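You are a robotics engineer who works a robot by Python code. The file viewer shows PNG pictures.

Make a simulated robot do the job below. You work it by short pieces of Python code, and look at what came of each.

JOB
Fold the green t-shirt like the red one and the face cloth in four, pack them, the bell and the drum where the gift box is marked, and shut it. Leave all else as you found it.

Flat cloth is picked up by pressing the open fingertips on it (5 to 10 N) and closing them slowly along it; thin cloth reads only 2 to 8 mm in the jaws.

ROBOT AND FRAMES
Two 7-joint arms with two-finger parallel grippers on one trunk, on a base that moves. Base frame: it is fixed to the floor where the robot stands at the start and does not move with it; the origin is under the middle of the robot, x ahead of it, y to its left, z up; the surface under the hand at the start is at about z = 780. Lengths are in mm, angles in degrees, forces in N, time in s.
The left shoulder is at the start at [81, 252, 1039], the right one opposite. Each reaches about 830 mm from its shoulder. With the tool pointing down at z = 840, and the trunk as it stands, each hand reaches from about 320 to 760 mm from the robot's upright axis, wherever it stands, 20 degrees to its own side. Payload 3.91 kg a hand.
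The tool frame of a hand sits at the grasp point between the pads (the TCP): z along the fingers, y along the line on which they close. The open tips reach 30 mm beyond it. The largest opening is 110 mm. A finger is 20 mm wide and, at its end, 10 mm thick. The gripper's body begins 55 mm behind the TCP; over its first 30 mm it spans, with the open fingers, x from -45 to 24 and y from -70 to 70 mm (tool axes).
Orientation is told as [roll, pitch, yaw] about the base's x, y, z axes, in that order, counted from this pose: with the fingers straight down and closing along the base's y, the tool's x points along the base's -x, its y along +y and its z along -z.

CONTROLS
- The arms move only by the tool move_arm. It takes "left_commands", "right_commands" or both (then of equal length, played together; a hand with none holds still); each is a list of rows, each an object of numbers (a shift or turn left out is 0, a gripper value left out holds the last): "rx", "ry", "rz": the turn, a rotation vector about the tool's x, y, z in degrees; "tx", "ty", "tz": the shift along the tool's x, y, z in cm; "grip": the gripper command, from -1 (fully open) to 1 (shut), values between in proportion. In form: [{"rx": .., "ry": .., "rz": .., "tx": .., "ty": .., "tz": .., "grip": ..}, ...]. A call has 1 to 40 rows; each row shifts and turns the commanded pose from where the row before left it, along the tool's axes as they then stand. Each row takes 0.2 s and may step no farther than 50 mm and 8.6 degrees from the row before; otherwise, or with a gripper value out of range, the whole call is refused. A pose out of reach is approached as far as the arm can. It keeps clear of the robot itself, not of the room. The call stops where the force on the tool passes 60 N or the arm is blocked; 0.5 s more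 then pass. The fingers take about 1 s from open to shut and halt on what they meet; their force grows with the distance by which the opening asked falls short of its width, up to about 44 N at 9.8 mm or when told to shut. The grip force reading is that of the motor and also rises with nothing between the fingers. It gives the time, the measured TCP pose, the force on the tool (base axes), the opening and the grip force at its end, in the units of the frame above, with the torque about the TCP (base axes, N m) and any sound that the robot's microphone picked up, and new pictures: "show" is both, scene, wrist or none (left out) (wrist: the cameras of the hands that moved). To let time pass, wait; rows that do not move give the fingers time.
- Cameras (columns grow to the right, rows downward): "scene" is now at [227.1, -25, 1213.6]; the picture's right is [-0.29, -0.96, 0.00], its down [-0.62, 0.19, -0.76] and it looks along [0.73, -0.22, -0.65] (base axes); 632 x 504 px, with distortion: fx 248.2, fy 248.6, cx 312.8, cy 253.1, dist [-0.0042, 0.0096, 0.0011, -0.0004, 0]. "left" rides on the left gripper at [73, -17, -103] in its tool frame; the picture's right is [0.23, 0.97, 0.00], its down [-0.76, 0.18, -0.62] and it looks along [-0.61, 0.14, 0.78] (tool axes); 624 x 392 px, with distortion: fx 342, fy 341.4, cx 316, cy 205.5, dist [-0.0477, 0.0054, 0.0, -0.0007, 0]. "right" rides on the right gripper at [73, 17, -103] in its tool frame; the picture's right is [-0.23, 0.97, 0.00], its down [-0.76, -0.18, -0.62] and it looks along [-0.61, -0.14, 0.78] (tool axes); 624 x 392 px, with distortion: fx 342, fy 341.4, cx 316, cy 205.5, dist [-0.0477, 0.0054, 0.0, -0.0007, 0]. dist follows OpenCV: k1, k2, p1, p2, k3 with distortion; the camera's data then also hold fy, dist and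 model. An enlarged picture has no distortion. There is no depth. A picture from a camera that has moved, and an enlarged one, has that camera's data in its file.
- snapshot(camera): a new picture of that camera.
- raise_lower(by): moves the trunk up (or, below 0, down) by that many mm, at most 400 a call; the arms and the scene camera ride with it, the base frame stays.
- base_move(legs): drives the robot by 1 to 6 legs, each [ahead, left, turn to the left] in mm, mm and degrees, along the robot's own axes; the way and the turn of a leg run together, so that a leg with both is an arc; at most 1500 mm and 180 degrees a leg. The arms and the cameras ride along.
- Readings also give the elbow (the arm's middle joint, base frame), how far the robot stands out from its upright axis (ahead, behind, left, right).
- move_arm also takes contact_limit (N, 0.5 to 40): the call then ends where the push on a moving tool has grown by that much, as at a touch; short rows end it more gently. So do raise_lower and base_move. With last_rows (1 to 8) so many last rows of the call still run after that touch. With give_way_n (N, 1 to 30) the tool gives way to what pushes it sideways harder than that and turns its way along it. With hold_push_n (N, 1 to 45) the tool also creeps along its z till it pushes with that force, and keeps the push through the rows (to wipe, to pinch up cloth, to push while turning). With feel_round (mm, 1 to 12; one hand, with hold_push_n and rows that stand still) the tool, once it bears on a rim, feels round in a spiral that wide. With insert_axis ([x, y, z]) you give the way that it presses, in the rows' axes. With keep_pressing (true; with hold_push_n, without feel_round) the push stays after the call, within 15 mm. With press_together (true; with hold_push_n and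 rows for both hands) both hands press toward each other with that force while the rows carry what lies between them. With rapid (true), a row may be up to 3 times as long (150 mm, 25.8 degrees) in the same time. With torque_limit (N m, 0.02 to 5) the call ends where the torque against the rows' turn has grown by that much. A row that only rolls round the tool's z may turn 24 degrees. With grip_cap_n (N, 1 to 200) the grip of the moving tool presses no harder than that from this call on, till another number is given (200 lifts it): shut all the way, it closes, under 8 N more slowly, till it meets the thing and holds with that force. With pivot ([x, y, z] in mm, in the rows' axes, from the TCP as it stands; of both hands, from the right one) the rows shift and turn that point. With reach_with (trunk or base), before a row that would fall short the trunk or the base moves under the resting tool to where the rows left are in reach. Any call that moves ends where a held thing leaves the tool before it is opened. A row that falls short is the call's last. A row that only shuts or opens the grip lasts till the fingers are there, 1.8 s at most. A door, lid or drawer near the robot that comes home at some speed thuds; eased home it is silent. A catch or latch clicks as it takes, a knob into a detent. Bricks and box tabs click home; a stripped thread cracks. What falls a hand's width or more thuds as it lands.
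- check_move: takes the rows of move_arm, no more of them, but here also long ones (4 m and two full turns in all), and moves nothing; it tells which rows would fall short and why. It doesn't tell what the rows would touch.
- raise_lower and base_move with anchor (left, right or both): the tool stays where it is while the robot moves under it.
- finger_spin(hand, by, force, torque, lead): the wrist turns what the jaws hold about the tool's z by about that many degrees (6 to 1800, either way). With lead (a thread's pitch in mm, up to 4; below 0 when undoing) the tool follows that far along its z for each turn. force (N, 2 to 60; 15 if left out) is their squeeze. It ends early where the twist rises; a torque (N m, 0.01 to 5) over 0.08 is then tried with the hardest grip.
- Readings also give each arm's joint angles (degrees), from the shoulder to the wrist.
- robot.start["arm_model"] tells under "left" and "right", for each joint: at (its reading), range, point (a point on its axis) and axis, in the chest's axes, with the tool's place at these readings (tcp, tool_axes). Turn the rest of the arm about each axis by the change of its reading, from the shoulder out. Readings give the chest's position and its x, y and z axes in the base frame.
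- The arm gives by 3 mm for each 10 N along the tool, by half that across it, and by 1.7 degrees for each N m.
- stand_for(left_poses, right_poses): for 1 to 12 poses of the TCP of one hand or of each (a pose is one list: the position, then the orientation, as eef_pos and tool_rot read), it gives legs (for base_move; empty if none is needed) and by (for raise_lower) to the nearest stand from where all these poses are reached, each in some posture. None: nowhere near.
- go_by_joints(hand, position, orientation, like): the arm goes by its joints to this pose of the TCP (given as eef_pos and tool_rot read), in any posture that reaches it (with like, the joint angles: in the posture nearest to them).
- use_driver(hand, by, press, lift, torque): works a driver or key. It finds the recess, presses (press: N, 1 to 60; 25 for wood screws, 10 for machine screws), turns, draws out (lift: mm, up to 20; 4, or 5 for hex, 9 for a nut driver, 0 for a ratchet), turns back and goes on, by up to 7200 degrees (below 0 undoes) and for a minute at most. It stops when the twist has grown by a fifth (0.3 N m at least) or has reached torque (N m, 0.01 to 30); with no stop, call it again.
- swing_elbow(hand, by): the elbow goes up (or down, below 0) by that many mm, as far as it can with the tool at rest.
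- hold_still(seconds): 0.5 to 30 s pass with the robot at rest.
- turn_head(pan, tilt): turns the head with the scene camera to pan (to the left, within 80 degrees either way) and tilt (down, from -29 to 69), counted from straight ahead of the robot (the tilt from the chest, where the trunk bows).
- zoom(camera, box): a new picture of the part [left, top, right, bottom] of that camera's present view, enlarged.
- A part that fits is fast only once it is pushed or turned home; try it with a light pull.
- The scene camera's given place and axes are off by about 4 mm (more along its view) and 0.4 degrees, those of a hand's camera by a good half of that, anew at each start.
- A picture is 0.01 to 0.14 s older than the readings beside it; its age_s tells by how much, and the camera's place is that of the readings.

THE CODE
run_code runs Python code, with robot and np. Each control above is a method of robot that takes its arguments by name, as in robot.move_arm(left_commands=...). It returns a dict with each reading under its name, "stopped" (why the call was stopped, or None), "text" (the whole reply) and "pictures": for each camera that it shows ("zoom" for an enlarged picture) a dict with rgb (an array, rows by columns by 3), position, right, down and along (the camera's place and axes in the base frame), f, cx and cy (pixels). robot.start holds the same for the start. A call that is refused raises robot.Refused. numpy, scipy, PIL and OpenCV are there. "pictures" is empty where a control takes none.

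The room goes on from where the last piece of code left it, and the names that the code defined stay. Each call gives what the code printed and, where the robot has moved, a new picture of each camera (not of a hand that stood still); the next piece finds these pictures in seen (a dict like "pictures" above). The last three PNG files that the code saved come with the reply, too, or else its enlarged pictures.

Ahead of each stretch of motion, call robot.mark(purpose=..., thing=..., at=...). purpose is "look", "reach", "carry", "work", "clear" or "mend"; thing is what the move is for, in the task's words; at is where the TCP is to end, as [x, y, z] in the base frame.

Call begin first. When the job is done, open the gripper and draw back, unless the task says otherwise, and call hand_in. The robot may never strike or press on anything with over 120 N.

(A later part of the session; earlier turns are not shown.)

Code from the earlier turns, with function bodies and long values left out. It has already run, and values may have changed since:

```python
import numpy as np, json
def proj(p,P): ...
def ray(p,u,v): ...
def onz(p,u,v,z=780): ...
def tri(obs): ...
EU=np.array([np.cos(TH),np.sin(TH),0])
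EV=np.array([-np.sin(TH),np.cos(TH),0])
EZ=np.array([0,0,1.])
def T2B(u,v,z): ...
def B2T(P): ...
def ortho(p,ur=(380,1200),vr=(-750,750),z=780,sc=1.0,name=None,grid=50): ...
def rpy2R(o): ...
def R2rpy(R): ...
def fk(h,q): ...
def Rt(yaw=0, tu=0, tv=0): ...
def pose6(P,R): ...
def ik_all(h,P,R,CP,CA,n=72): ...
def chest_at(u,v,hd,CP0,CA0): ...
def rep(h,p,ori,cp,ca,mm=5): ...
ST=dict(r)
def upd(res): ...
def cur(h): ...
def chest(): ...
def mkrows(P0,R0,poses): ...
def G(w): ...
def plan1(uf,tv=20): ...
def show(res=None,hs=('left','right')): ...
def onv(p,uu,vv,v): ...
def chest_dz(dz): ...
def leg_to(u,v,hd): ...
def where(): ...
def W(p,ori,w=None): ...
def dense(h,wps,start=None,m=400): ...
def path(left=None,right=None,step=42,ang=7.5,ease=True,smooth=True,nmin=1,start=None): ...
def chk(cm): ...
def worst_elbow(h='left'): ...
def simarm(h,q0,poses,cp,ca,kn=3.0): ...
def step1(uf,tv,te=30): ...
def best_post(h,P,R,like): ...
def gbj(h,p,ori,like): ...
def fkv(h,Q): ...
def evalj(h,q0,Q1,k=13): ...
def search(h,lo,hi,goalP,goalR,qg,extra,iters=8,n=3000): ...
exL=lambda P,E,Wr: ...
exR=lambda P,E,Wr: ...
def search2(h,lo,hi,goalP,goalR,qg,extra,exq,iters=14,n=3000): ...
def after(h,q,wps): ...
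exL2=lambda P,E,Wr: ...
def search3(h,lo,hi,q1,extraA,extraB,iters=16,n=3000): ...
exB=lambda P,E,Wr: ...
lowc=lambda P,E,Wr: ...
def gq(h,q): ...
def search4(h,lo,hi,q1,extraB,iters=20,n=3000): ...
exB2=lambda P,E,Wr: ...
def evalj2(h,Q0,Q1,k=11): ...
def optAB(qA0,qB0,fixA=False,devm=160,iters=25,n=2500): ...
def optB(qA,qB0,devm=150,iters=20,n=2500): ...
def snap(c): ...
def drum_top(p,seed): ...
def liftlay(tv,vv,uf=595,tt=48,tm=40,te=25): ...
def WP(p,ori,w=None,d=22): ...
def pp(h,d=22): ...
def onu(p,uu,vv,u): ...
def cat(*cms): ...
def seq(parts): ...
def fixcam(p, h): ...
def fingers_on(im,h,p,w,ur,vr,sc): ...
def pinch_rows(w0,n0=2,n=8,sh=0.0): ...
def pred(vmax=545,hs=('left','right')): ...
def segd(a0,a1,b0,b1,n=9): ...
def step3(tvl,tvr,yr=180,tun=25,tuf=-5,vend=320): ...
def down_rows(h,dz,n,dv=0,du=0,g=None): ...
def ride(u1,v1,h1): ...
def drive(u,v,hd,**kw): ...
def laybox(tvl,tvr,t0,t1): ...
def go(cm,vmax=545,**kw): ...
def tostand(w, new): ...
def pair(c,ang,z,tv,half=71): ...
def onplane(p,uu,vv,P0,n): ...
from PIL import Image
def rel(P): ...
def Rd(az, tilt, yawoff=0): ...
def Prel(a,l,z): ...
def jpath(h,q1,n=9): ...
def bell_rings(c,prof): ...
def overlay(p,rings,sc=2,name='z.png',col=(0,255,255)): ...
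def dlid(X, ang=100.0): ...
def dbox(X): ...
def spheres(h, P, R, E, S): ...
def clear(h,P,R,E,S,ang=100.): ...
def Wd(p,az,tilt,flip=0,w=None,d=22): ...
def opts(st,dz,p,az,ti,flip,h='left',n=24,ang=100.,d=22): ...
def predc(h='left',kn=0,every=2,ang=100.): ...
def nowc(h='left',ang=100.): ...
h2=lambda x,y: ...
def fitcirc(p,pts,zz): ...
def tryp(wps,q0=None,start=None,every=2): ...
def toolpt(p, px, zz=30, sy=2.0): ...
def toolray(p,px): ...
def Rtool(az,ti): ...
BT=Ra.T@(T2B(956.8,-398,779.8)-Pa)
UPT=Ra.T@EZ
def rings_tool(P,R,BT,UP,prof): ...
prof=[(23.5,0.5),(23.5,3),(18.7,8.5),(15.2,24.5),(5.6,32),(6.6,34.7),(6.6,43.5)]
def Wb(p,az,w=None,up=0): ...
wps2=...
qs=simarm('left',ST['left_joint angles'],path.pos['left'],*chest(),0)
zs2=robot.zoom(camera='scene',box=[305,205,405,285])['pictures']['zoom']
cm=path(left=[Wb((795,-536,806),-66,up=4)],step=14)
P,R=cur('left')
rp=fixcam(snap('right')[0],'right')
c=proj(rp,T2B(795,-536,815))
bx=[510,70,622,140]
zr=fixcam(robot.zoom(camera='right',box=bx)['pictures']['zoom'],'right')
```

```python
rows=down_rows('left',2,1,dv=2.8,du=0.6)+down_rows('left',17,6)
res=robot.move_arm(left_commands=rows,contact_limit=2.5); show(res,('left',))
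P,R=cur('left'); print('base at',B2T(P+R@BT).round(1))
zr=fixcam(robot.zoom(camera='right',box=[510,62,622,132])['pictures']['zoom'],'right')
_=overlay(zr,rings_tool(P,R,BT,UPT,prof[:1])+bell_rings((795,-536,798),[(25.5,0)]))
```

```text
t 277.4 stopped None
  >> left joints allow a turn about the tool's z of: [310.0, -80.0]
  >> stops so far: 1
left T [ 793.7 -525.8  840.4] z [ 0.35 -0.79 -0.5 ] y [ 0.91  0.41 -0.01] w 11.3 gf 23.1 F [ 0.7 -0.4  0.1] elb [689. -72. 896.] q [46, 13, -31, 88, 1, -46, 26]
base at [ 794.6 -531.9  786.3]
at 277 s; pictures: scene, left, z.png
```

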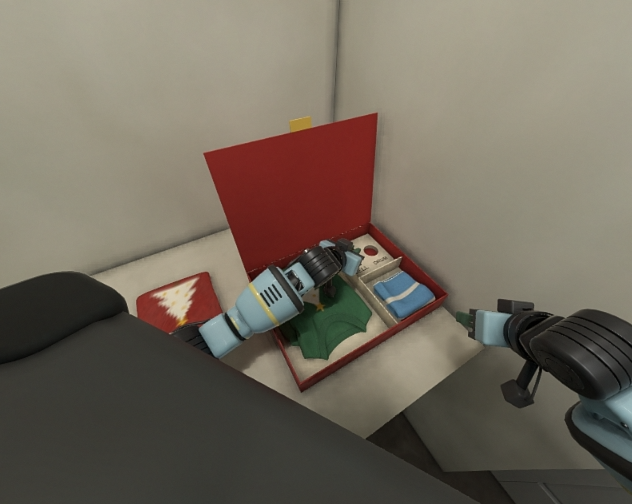

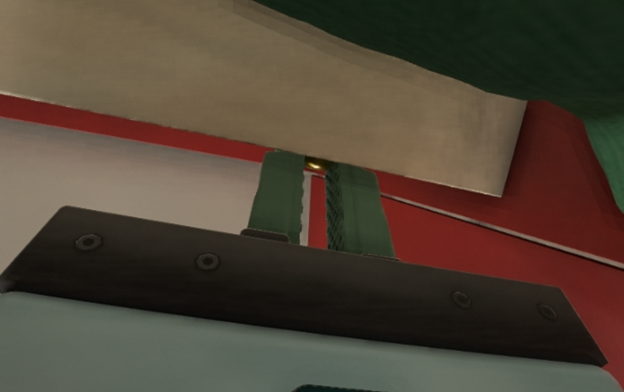

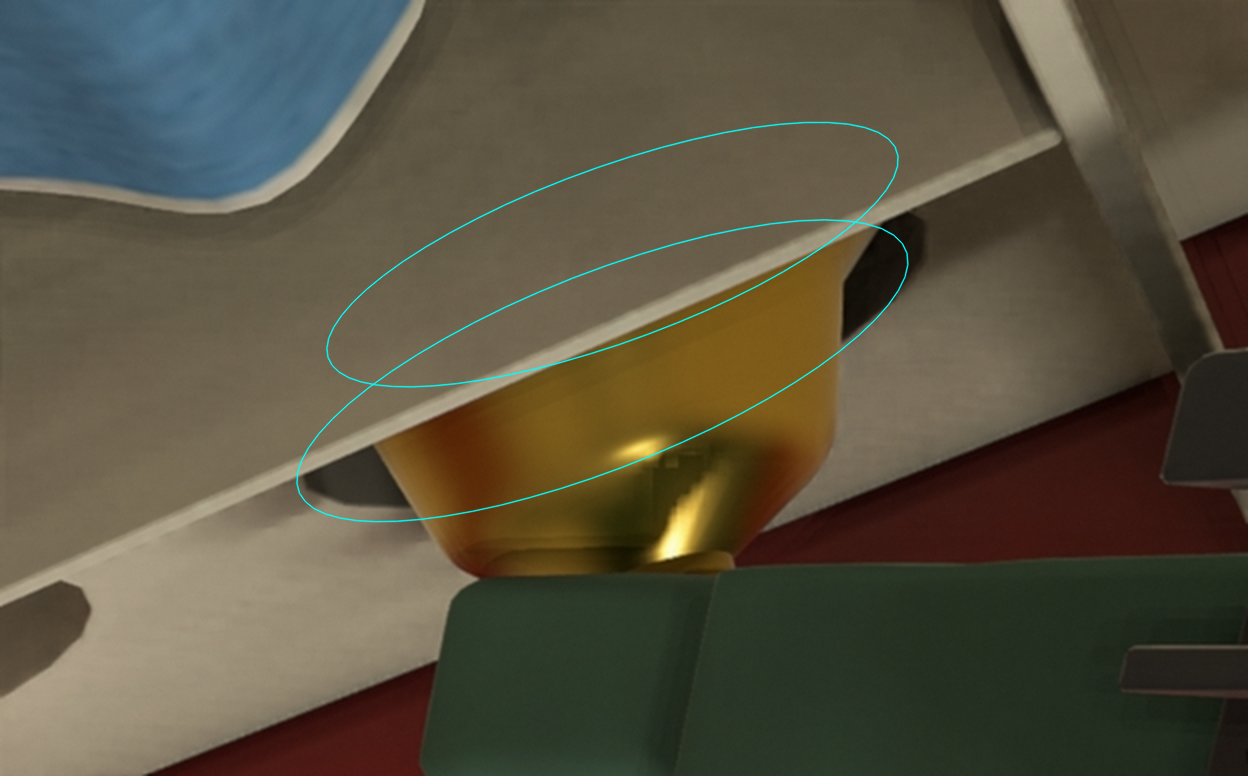

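```python
st2=(40,20,-20)
def Wrel(a,l,zz,azr,ti,w=None,d=30):
    u0,v0,h0=where(); return Wd(B2T(Prel(a,l,zz)),h0+azr,ti,0,w,d)
P,R=cur('left')
wps=[(P+[0,0,22],R,G(21)),(P+T2B(-6,14,62),R,G(30)),Wrel(520,185,915,-10,42,w=62),Wrel(400,210,890,-8,30,w=62)]
robot.mark(purpose='clear',thing='bell',at=[float(x) for x in wps[-1][0]])
cm=path(left=wps,step=36); predc()
cm['left_commands']=[dict(grip=G(21)),dict(grip=G(21))]+cm['left_commands']
res=go(cm); nowc()
zs2=robot.zoom(camera='scene',box=[305,205,405,285])['pictures']['zoom']; Image.fromarray(zs2['rgb']).save('z.png')
```

```text
[ 799. -538.  875.] [47, 14, -30, 95, 3, -54, 25] [697. -74. 903.] [ 41.   4. 298.  65.] 0
   [ 788. -494.  908.] [46, 18, -29, 108, 8, -70, 25] [711. -57. 905.] [ 56.  53. 306.  67.] 0
   [ 772. -420.  920.] [43, 23, -26, 122, 15, -87, 26] [723. -23. 905.] [ 71.  89. 318.  67.] 0
   [ 751. -354.  917.] [38, 26, -23, 132, 19, -98, 28] [724.  10. 902.] [ 87. 105. 334.  65.] 0
   [ 724. -296.  903.] [31, 29, -22, 141, 21, -106, 31] [715.  45. 897.] [109. 112. 358.  60.] 0
   [ 716. -282.  897.] [29, 29, -22, 142, 21, -107, 32] [711.  55. 896.] [114. 108. 365.  58.] 0
 pred left elb v -73 68 minz 902 err 0 mg 2 end [42, 46, -38, 142, 30, -98, 51] [794.  68. 965.]
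check: every row is in reach rows 13
t 280.8 stopped None
  >> left joints allow a turn about the tool's z of: [250.0, -100.0]
  >> stops so far: 1
left T [ 712.5 -274.   914.7] z [ 0.23 -0.45 -0.87] y [ 0.89  0.46 -0.01] w 61.6 gf 0.0 F [0.3 0.9 0.7] elb [717.  55. 900.] q [30, 30, -22, 142, 22, -106, 33]
right T [ 464.  -578.2  934. ] z [ 0.46 -0.38 -0.8 ] y [ 0.62  0.79 -0.02] w 55.2 gf 0.0 F [ 0.6  0.3 -0.2] elb [  97. -516.  964.] q [55, 36, -43, 125, 30, -90, 39]
clear lid/box/wall/table [112. 107. 363.  61.]
at 281 s; pictures: scene, left, z.png
```

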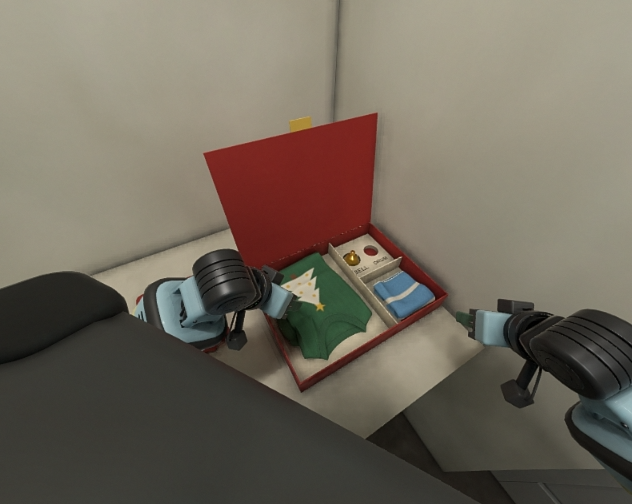

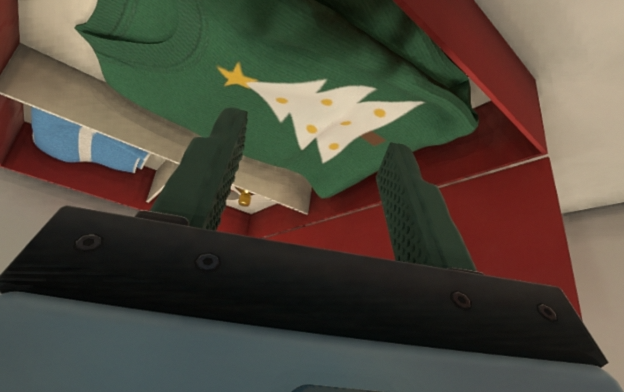

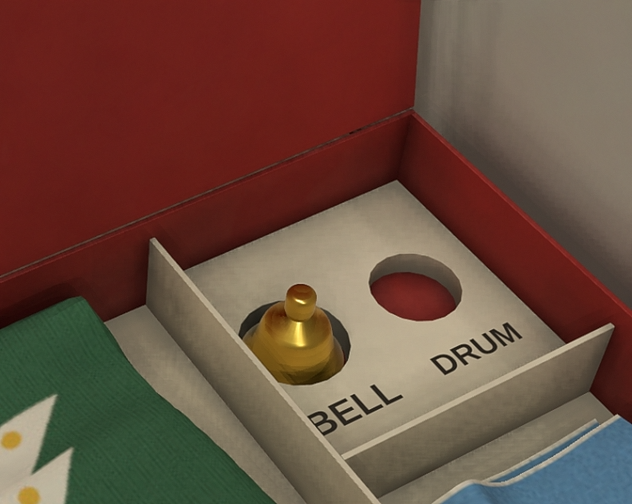

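```python
st2=(45,25,-20)
robot.mark(purpose='reach',thing='drum',at=[float(x) for x in T2B(505,74,835)])
res=drive(*st2); print(pp('left',30))
l=snap('left')[0]; c=proj(l,T2B(515,69,805)); print(c)
Image.fromarray(l['rgb']).resize((1248,784),Image.LANCZOS).save('l.png')
s=res['pictures']['scene']; c=proj(s,T2B(515,69,805)); print(c)
```

```text
ride left v range elbow/wrist/tcp [  56. -190. -274.] [367. 137.  92.] end [[298.0, 367.0, 900.0], [398.0, 137.0, 1080.0], [481.0, 92.0, 915.0]]
 ride right v range elbow/wrist/tcp [-520. -506. -578.] [-460. -289. -300.] end [[110.0, -460.0, 965.0], [336.0, -289.0, 1087.0], [449.0, -300.0, 935.0]]
t 283.2 stopped None
  >> stops so far: 1
left T [480.4  91.6 915.1] z [ 0.44 -0.23 -0.87] y [ 0.46  0.89 -0.  ] w 61.6 gf 0.0 F [ 0.5 -0.5  0.2] elb [295. 368. 900.] q [30, 30, -22, 142, 22, -106, 33]
right T [ 449.2 -299.5  934.1] z [ 0.59 -0.05 -0.8 ] y [ 0.06  1.   -0.02] w 55.2 gf 0.0 F [ 0.6 -0.3 -0.2] elb [ 110. -461.  962.] q [55, 36, -43, 125, 30, -90, 39]
[41.8, 21.4, np.float64(-19.4)] [524.0, 280.0, 484.0, 509.0]
[493.66627809  84.57284409 889.11959402]
[319.01264439  55.7891793 ]
[296.59269965 308.61696335]
at 283 s; pictures: scene, right, left, l.png
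```

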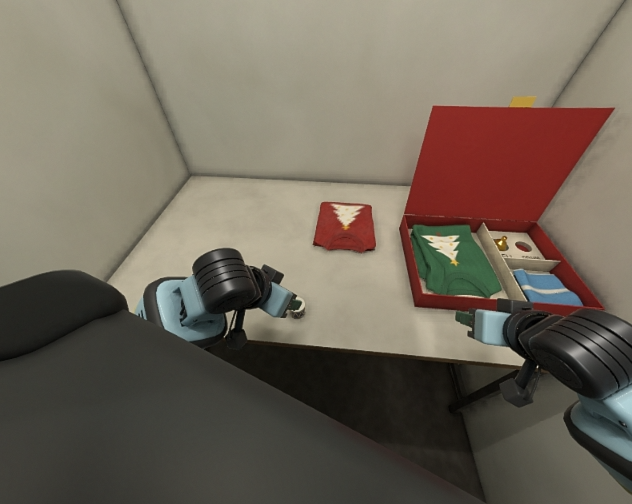

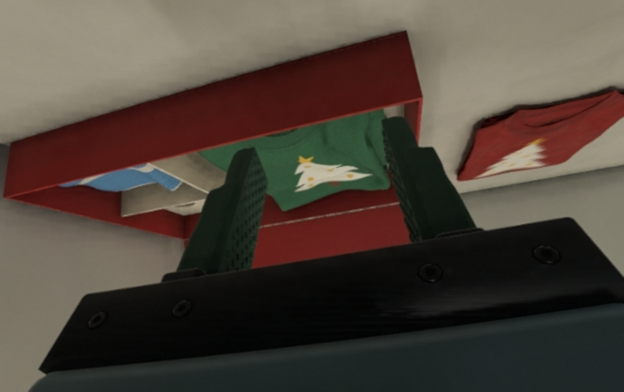

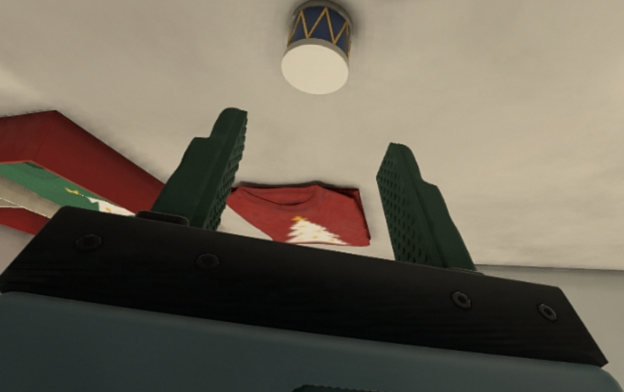

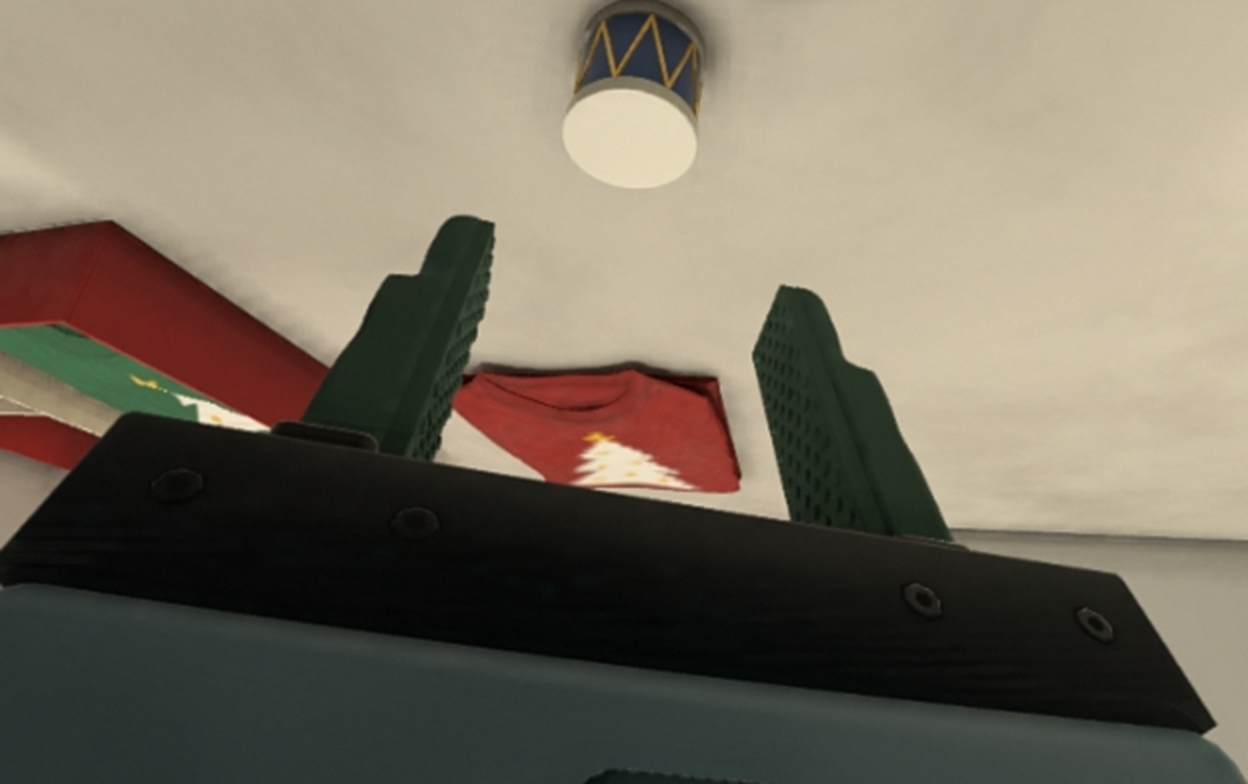

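```python
zd1=robot.zoom(camera='left',box=[236,0,396,100])['pictures']['zoom']
_=overlay(zd1,bell_rings((513,69,781),[(20.5,0),(20.5,38)]))
zsd=robot.zoom(camera='scene',box=[267,285,327,333])['pictures']['zoom']; _=overlay(zsd,bell_rings((513,69,781),[(20.5,0),(20.5,38)]),name='s.png')
```

```text
at 283 s; pictures: z.png, s.png
```

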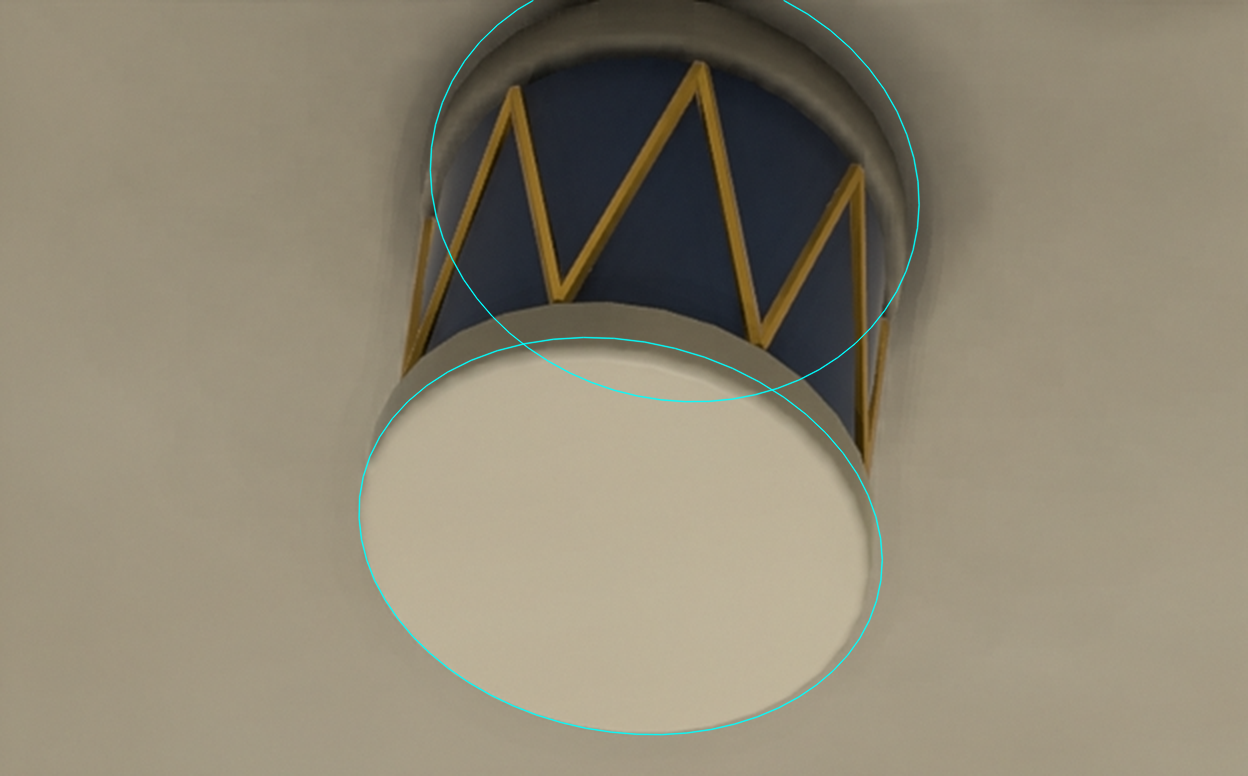

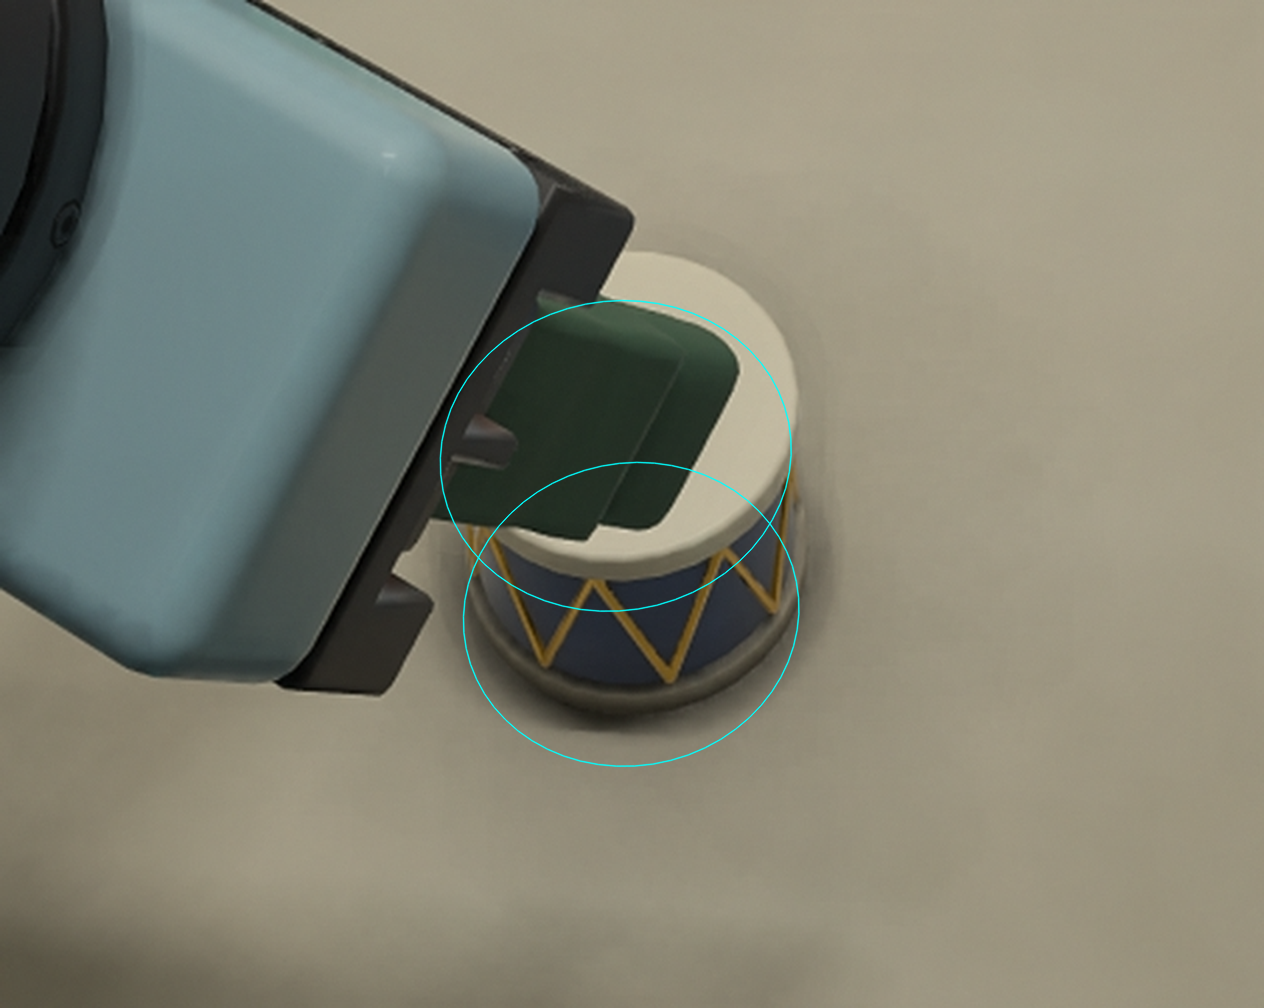

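```python
DR=np.array([515,67.7,781.]); az=-27.4; dv=np.array([np.cos(np.radians(az)),np.sin(np.radians(az)),0])
tg=np.array([DR[0],DR[1],805.5])+6.7*dv
wg=Wd(tg,az,30,w=58,d=30)
robot.mark(purpose='reach',thing='drum',at=[float(x) for x in wg[0]])
cm=path(left=[Wd(tg-9*dv+[0,0,40],az,30,w=58,d=30),wg],step=22); predc(every=3)
res=go(cm); print(pp('left',30),tg)
P,R=cur('left'); print('axis h=33 in tool',(R.T@(T2B(DR[0],DR[1],814)-P)).round(1))
zd2=robot.zoom(camera='left',box=[215,60,439,200])['pictures']['zoom']
_=overlay(zd2,bell_rings(DR,[(20.2,0),(20.2,35.5)]))
```

```text
[508.  71. 857.] [29, 29, -26, 134, 17, -98, 32] [287. 361. 895.] [472. 281. 604.  57.] 0
   [517.  66. 812.] [26, 29, -27, 127, 14, -89, 31] [273. 364. 891.] [455. 261. 595.  54.] 0
   [517.  66. 812.] [26, 29, -27, 127, 14, -89, 31] [273. 364. 891.] [455. 261. 595.  54.] 0
 pred left elb v 378 398 minz 911 err 0 mg 4 end [35, 39, -39, 127, 19, -85, 44] [319. 398. 929.]
check: every row is in reach rows 6
t 284.8 stopped None
  >> left joints allow a turn about the tool's z of: [290.0, -90.0]
  >> stops so far: 1
left T [506.3  70.4 831.5] z [ 0.44 -0.23 -0.87] y [ 0.46  0.89 -0.  ] w 57.5 gf 0.0 F [-0.2 -0.1  0.5] elb [271. 364. 892.] q [26, 29, -27, 128, 15, -89, 31]
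right T [ 449.2 -299.5  934. ] z [ 0.59 -0.05 -0.8 ] y [ 0.06  1.   -0.02] w 55.2 gf 0.1 F [0.  0.  0.7] elb [ 110. -461.  962.] q [55, 36, -43, 125, 30, -90, 39]
[519.57871703  63.39182645 805.51959402] [520.94836308  64.61666144 805.5       ]
axis h=33 in tool [ 1.   1.7 19.6]
at 285 s; pictures: scene, left, z.png
```

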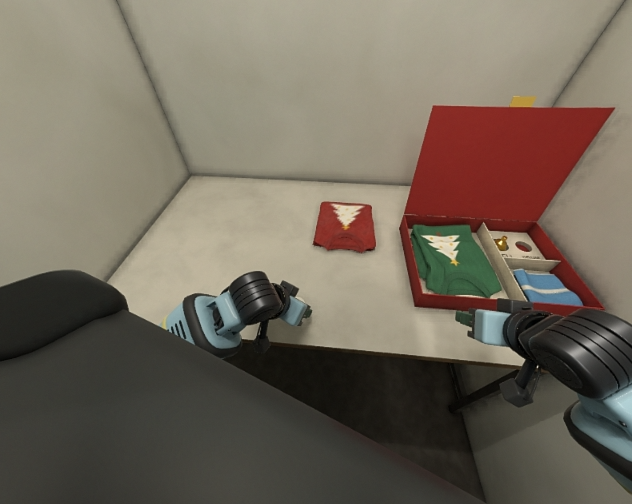

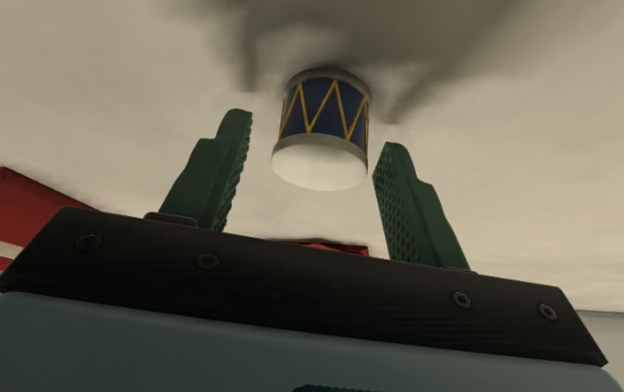

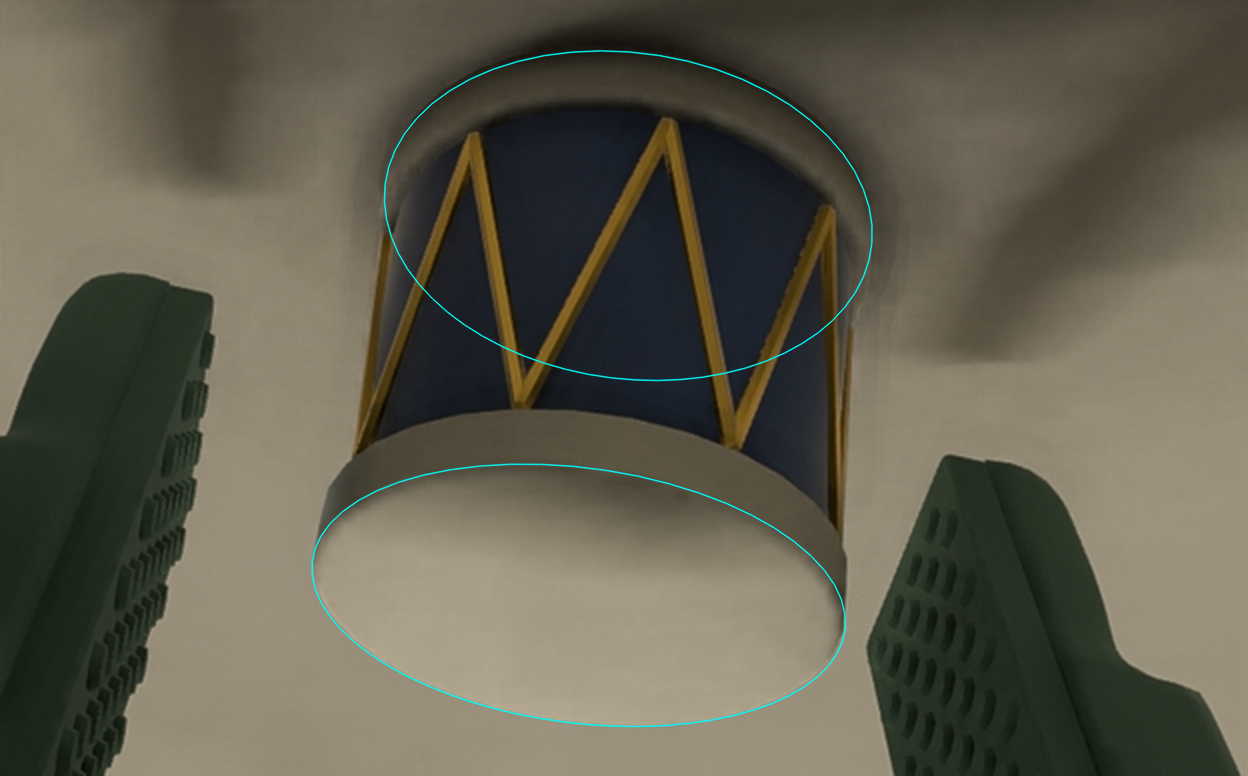

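```python
rows=[dict(ty=0.17,tz=0.05,grip=G(50)),dict(grip=1.0),dict(grip=1.0)]
res=robot.move_arm(left_commands=rows,grip_cap_n=22); show(res,('left',))
Pa,Ra=cur('left')
zd3=robot.zoom(camera='left',box=[215,60,439,200])['pictures']['zoom']
BT=Ra.T@(T2B(*DR)-Pa); UPT=Ra.T@EZ; print(BT.round(1),UPT.round(3))
dprof=[(20.2,0),(20.2,35.5)]
_=overlay(zd3,rings_tool(Pa,Ra,BT,UPT,dprof))
```

```text
t 286.2 stopped None
  >> left_mean force: [-0.44, 0.12, 0.38]
  >> right_mean force: [-0.33, 0.18, 0.02]
  >> left joints allow a turn about the tool's z of: [280.0, -90.0]
  >> stops so far: 1
left T [506.7  72.7 829.7] z [ 0.44 -0.23 -0.87] y [ 0.46  0.89 -0.  ] w 40.7 gf 21.1 F [-0.7  0.   0.2] elb [269. 364. 890.] q [26, 29, -27, 128, 15, -89, 30]
[15.9 -0.3 47. ] [-0.5   -0.005 -0.866]
at 286 s; pictures: scene, left, z.png
```

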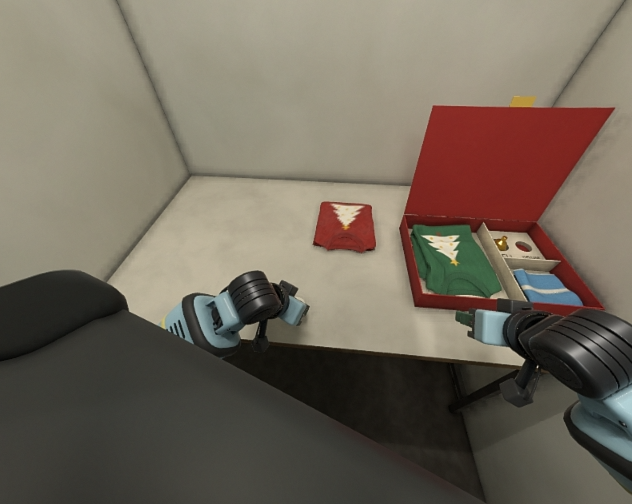

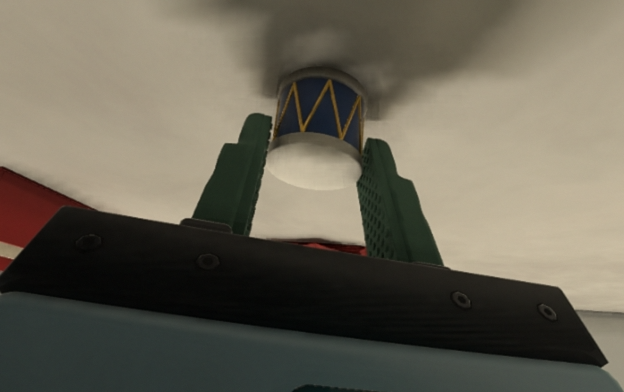

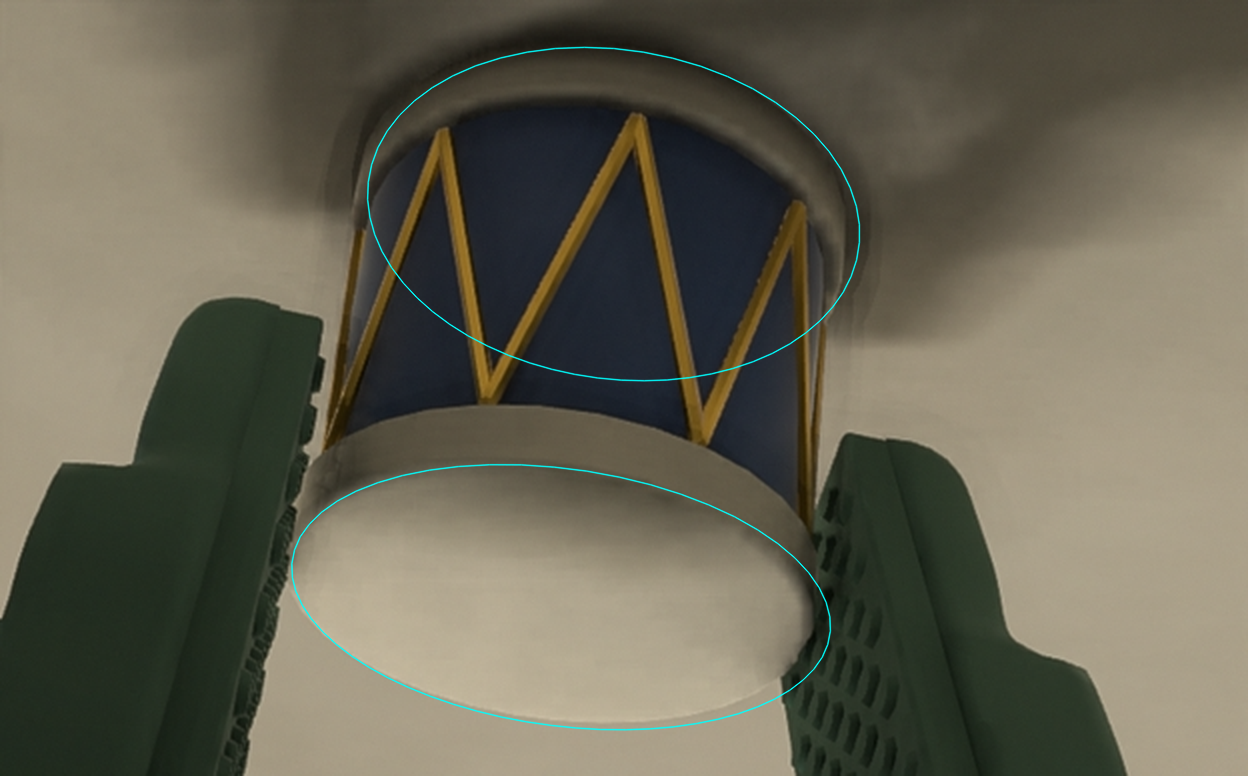

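```python
BT=np.array([16.1,-1.2,47.5]); Rg=Ra.copy(); azg=np.degrees(np.arctan2(Ra[:,2]@EV,Ra[:,2]@EU)); print(azg)
u0,v0,h0=where()
pe=B2T(Prel(610,115,880))
robot.mark(purpose='carry',thing='drum',at=[float(x) for x in Wb((795,-604,785),-65)[0]])
cm=path(left=[Wb((516,67,800),azg),Wb((545,40,850),azg-1),Wb(pe,h0-10)],step=34); predc(every=3)
res=go(cm)
P,R=cur('left')
zd4=robot.zoom(camera='left',box=[215,60,439,200])['pictures']['zoom']
Image.fromarray(np.hstack([zd3['rgb'],zd4['rgb']])).save('z.png')
ride(315,-82,-54.5)
```

```text
-27.999983551561215
   [541.  46. 876.] [37, 25, -26, 128, 20, -100, 30] [322. 328. 899.] [435. 259. 569.  61.] 0
   [600. -12. 903.] [51, 18, -29, 113, 20, -101, 28] [375. 263. 920.] [360. 220. 511.  82.] 0
   [657. -72. 910.] [62, 10, -32, 95, 19, -95, 25] [409. 205. 951.] [285. 179. 454. 113.] 0
   [657. -72. 910.] [62, 10, -32, 95, 19, -95, 25] [409. 205. 951.] [285. 179. 454. 113.] 0
 pred left elb v 244 371 minz 899 err 0 mg 14 end [70, 20, -46, 95, 30, -90, 37] [444. 244. 988.]
check: every row is in reach rows 9
t 288.6 stopped None
  >> left joints allow a turn about the tool's z of: [240.0, -110.0]
  >> stops so far: 1
left T [645.2 -66.6 929.9] z [ 0.44 -0.24 -0.87] y [0.49 0.87 0.  ] w 40.4 gf 21.0 F [0.5 0.1 0.2] elb [409. 201. 947.] q [62, 10, -32, 95, 18, -96, 25]
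right T [ 449.2 -299.2  934.1] z [ 0.59 -0.05 -0.8 ] y [ 0.06  1.   -0.02] w 55.2 gf 0.0 F [-0.2  0.3  0. ] elb [ 110. -461.  962.] q [55, 36, -43, 125, 30, -90, 39]
 ride left v range elbow/wrist/tcp [-144. -416. -501.] [204. -20. -66.] end [[720.0, -144.0, 951.0], [718.0, -416.0, 1096.0], [760.0, -501.0, 932.0]]
 ride right v range elbow/wrist/tcp [-520. -506. -579.] [-461. -289. -299.] end [[95.0, -517.0, 965.0], [378.0, -506.0, 1088.0], [465.0, -579.0, 935.0]]
at 289 s; pictures: scene, left, z.png
```

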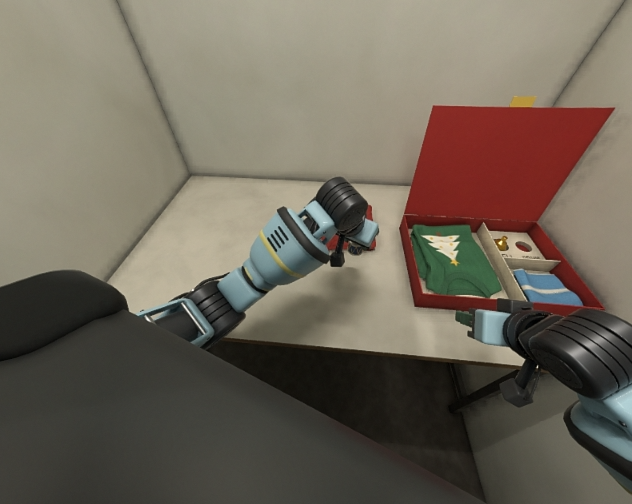

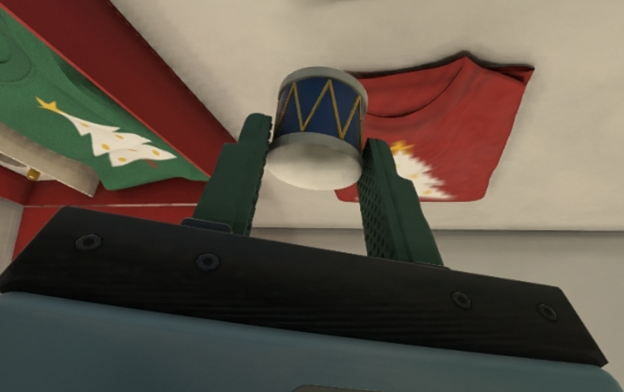

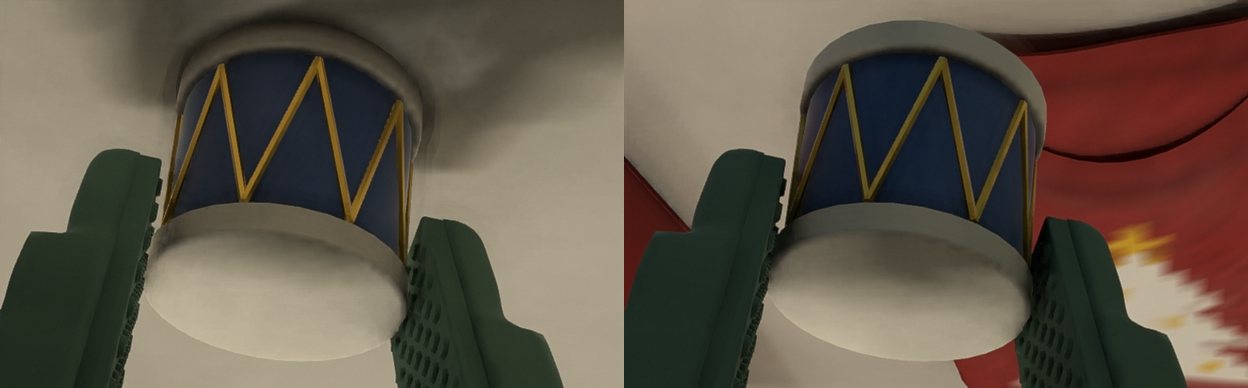

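```python
res=drive(316,-86,-54.5); nowc()
P,R=cur('left'); print('base at',B2T(P+R@BT).round(1))
zl=robot.zoom(camera='left',box=[172,20,492,220])['pictures']['zoom']
_=overlay(zl,bell_rings((795,-606,798),[(22,0)])+bell_rings((795,-535,798),[(25.5,0)]))
cm=path(left=[Wb((790,-590,858),-66),Wb((795,-604,822),-66)],step=30); predc(every=2)
```

```text
ride left v range elbow/wrist/tcp [-148. -420. -505.] [204. -20. -66.] end [[721.0, -148.0, 951.0], [719.0, -420.0, 1096.0], [761.0, -505.0, 932.0]]
 ride right v range elbow/wrist/tcp [-523. -510. -583.] [-461. -289. -299.] end [[96.0, -521.0, 965.0], [379.0, -510.0, 1088.0], [466.0, -583.0, 935.0]]
t 290.9 stopped None
  >> stops so far: 1
left T [ 774.  -487.8  929.3] z [ 0.23 -0.44 -0.87] y [0.89 0.46 0.  ] w 40.4 gf 21.3 F [0.3 0.4 0.1] elb [ 725. -130.  951.] q [62, 10, -32, 95, 18, -96, 25]
right T [ 478.9 -574.   933.1] z [ 0.47 -0.37 -0.8 ] y [ 0.6   0.8  -0.02] w 55.2 gf 0.1 F [ 0.9 -0.6 -0.4] elb [ 107. -523.  966.] q [55, 36, -43, 125, 30, -90, 39]
[318.3, -80.4, np.float64(-53.0)] [625.0, 280.0, 364.0, 509.0]
clear lid/box/wall/table [ 55.  91. 302. 113.]
base at [ 777.6 -496.9  880.1]
   [ 783. -537.  907.] [67, 6, -33, 84, 18, -91, 23] [ 718. -160.  968.] [ 49.  86. 297. 130.] 0
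   [ 790. -581.  894.] [72, 2, -33, 69, 18, -83, 19] [ 709. -191.  991.] [ 40.  95. 289. 153.] 0
   [ 795. -602.  864.] [74, -1, -34, 58, 18, -75, 17] [ 700. -205. 1000.] [ 28.  71. 283. 135.] 0
   [ 797. -605.  852.] [74, -1, -34, 56, 18, -73, 17] [ 698. -206. 1000.] [ 25.  59. 282. 123.] 0
at 291 s; pictures: scene, right, left, z.png
```

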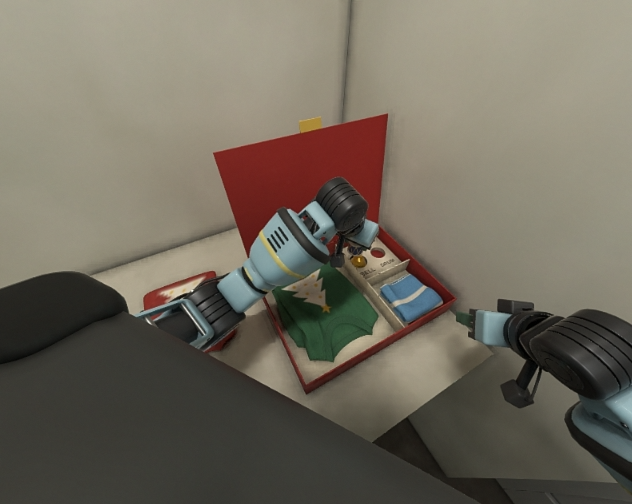

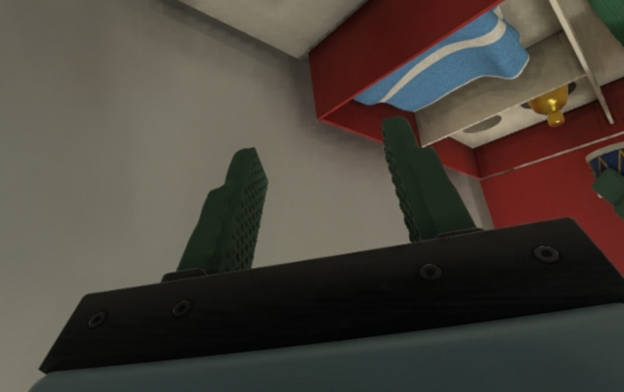

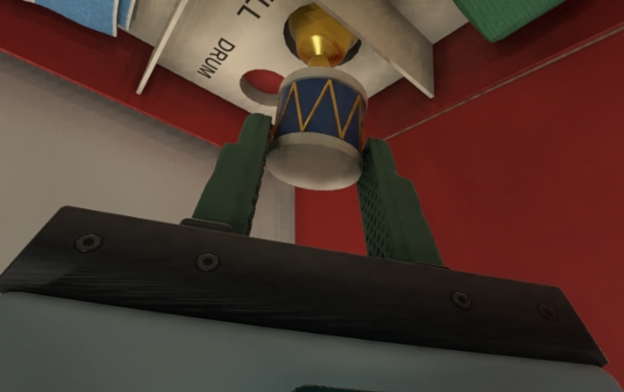

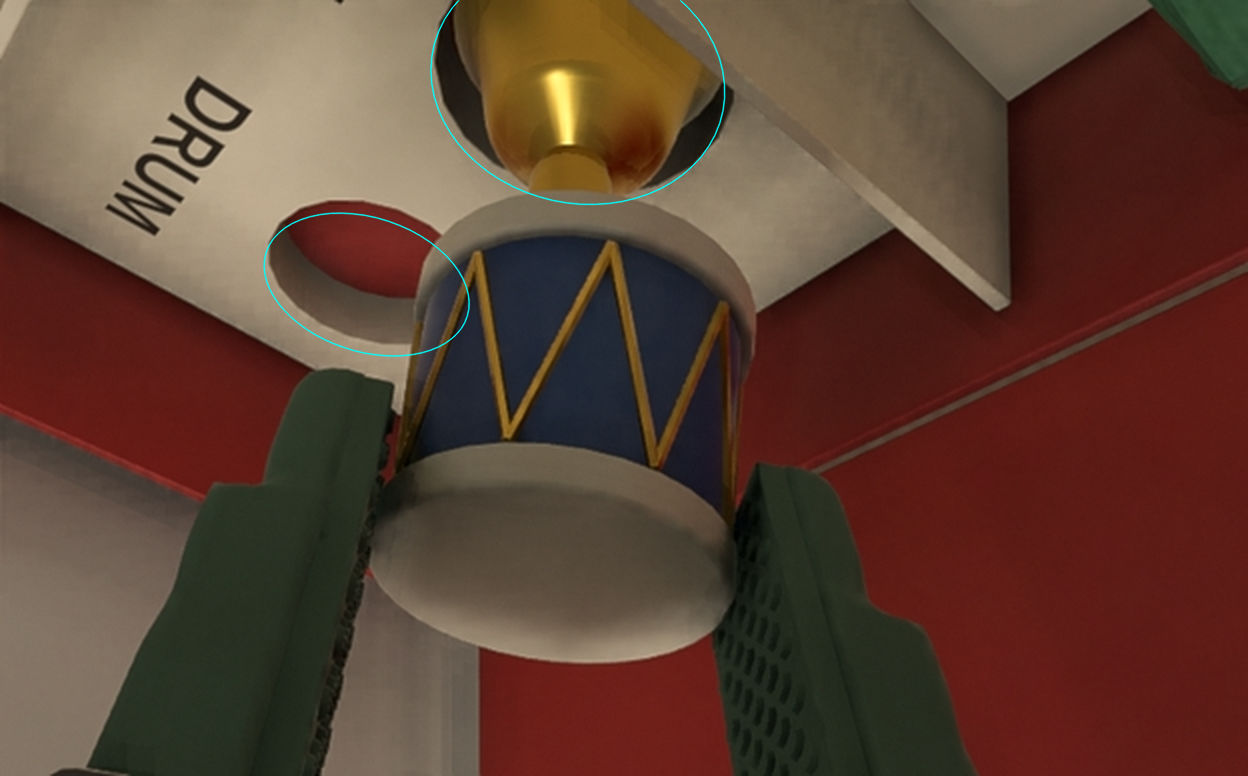

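```python
print(fitcirc(zl,[(268,250),(285,218),(322,202),(375,204),(420,220),(275,282),(310,318),(360,339),(405,343)],798))
cm=path(left=[Wb((790,-585,858),-66),Wb((794.5,-602,835),-66),Wb((794.5,-603,808),-66)],step=26)
res=go(cm); nowc()
P,R=cur('left'); print('base at',B2T(P+R@BT).round(1))
zl=robot.zoom(camera='left',box=[215,40,439,180])['pictures']['zoom']
_=overlay(zl,bell_rings((794.5,-603,798),[(22,0)])+rings_tool(P,R,BT,UPT,dprof[:1]))
zr=fixcam(robot.zoom(camera='right',box=[430,92,542,162])['pictures']['zoom'],'right')
_=overlay(zr,bell_rings((794.5,-603,798),[(22,0)])+rings_tool(P,R,BT,UPT,dprof[:1]),name='r.png')
```

```text
(array([ 793.4, -602.2,   21.6]), array([-0.1, -0.1, -0.1, -0.1,  0.2,  0.2,  0.2, -0.1, -0.1]))
 pred left elb v -201 -138 minz 960 err 0 mg 21 end [76, 3, -44, 55, 26, -69, 22] [ 715. -201. 1008.]
check: every row is in reach rows 8
t 293.0 stopped None
  >> left joints allow a turn about the tool's z of: [210.0, -140.0]
  >> stops so far: 1
left T [ 791.1 -594.7  856.3] z [ 0.2  -0.46 -0.87] y [ 0.91  0.42 -0.01] w 40.4 gf 21.1 F [-0.5  0.2  0.3] elb [ 694. -205.  996.] q [73, -2, -34, 54, 17, -71, 17]
right T [ 478.9 -573.9  933.5] z [ 0.47 -0.37 -0.8 ] y [ 0.6   0.8  -0.02] w 55.2 gf 0.0 F [-0.9  0.4 -1. ] elb [ 107. -523.  966.] q [55, 36, -43, 125, 30, -90, 39]
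clear lid/box/wall/table [ 23.  43. 283. 107.]
base at [ 793.9 -604.4  807.1]
at 293 s; pictures: scene, left, z.png, r.png
```

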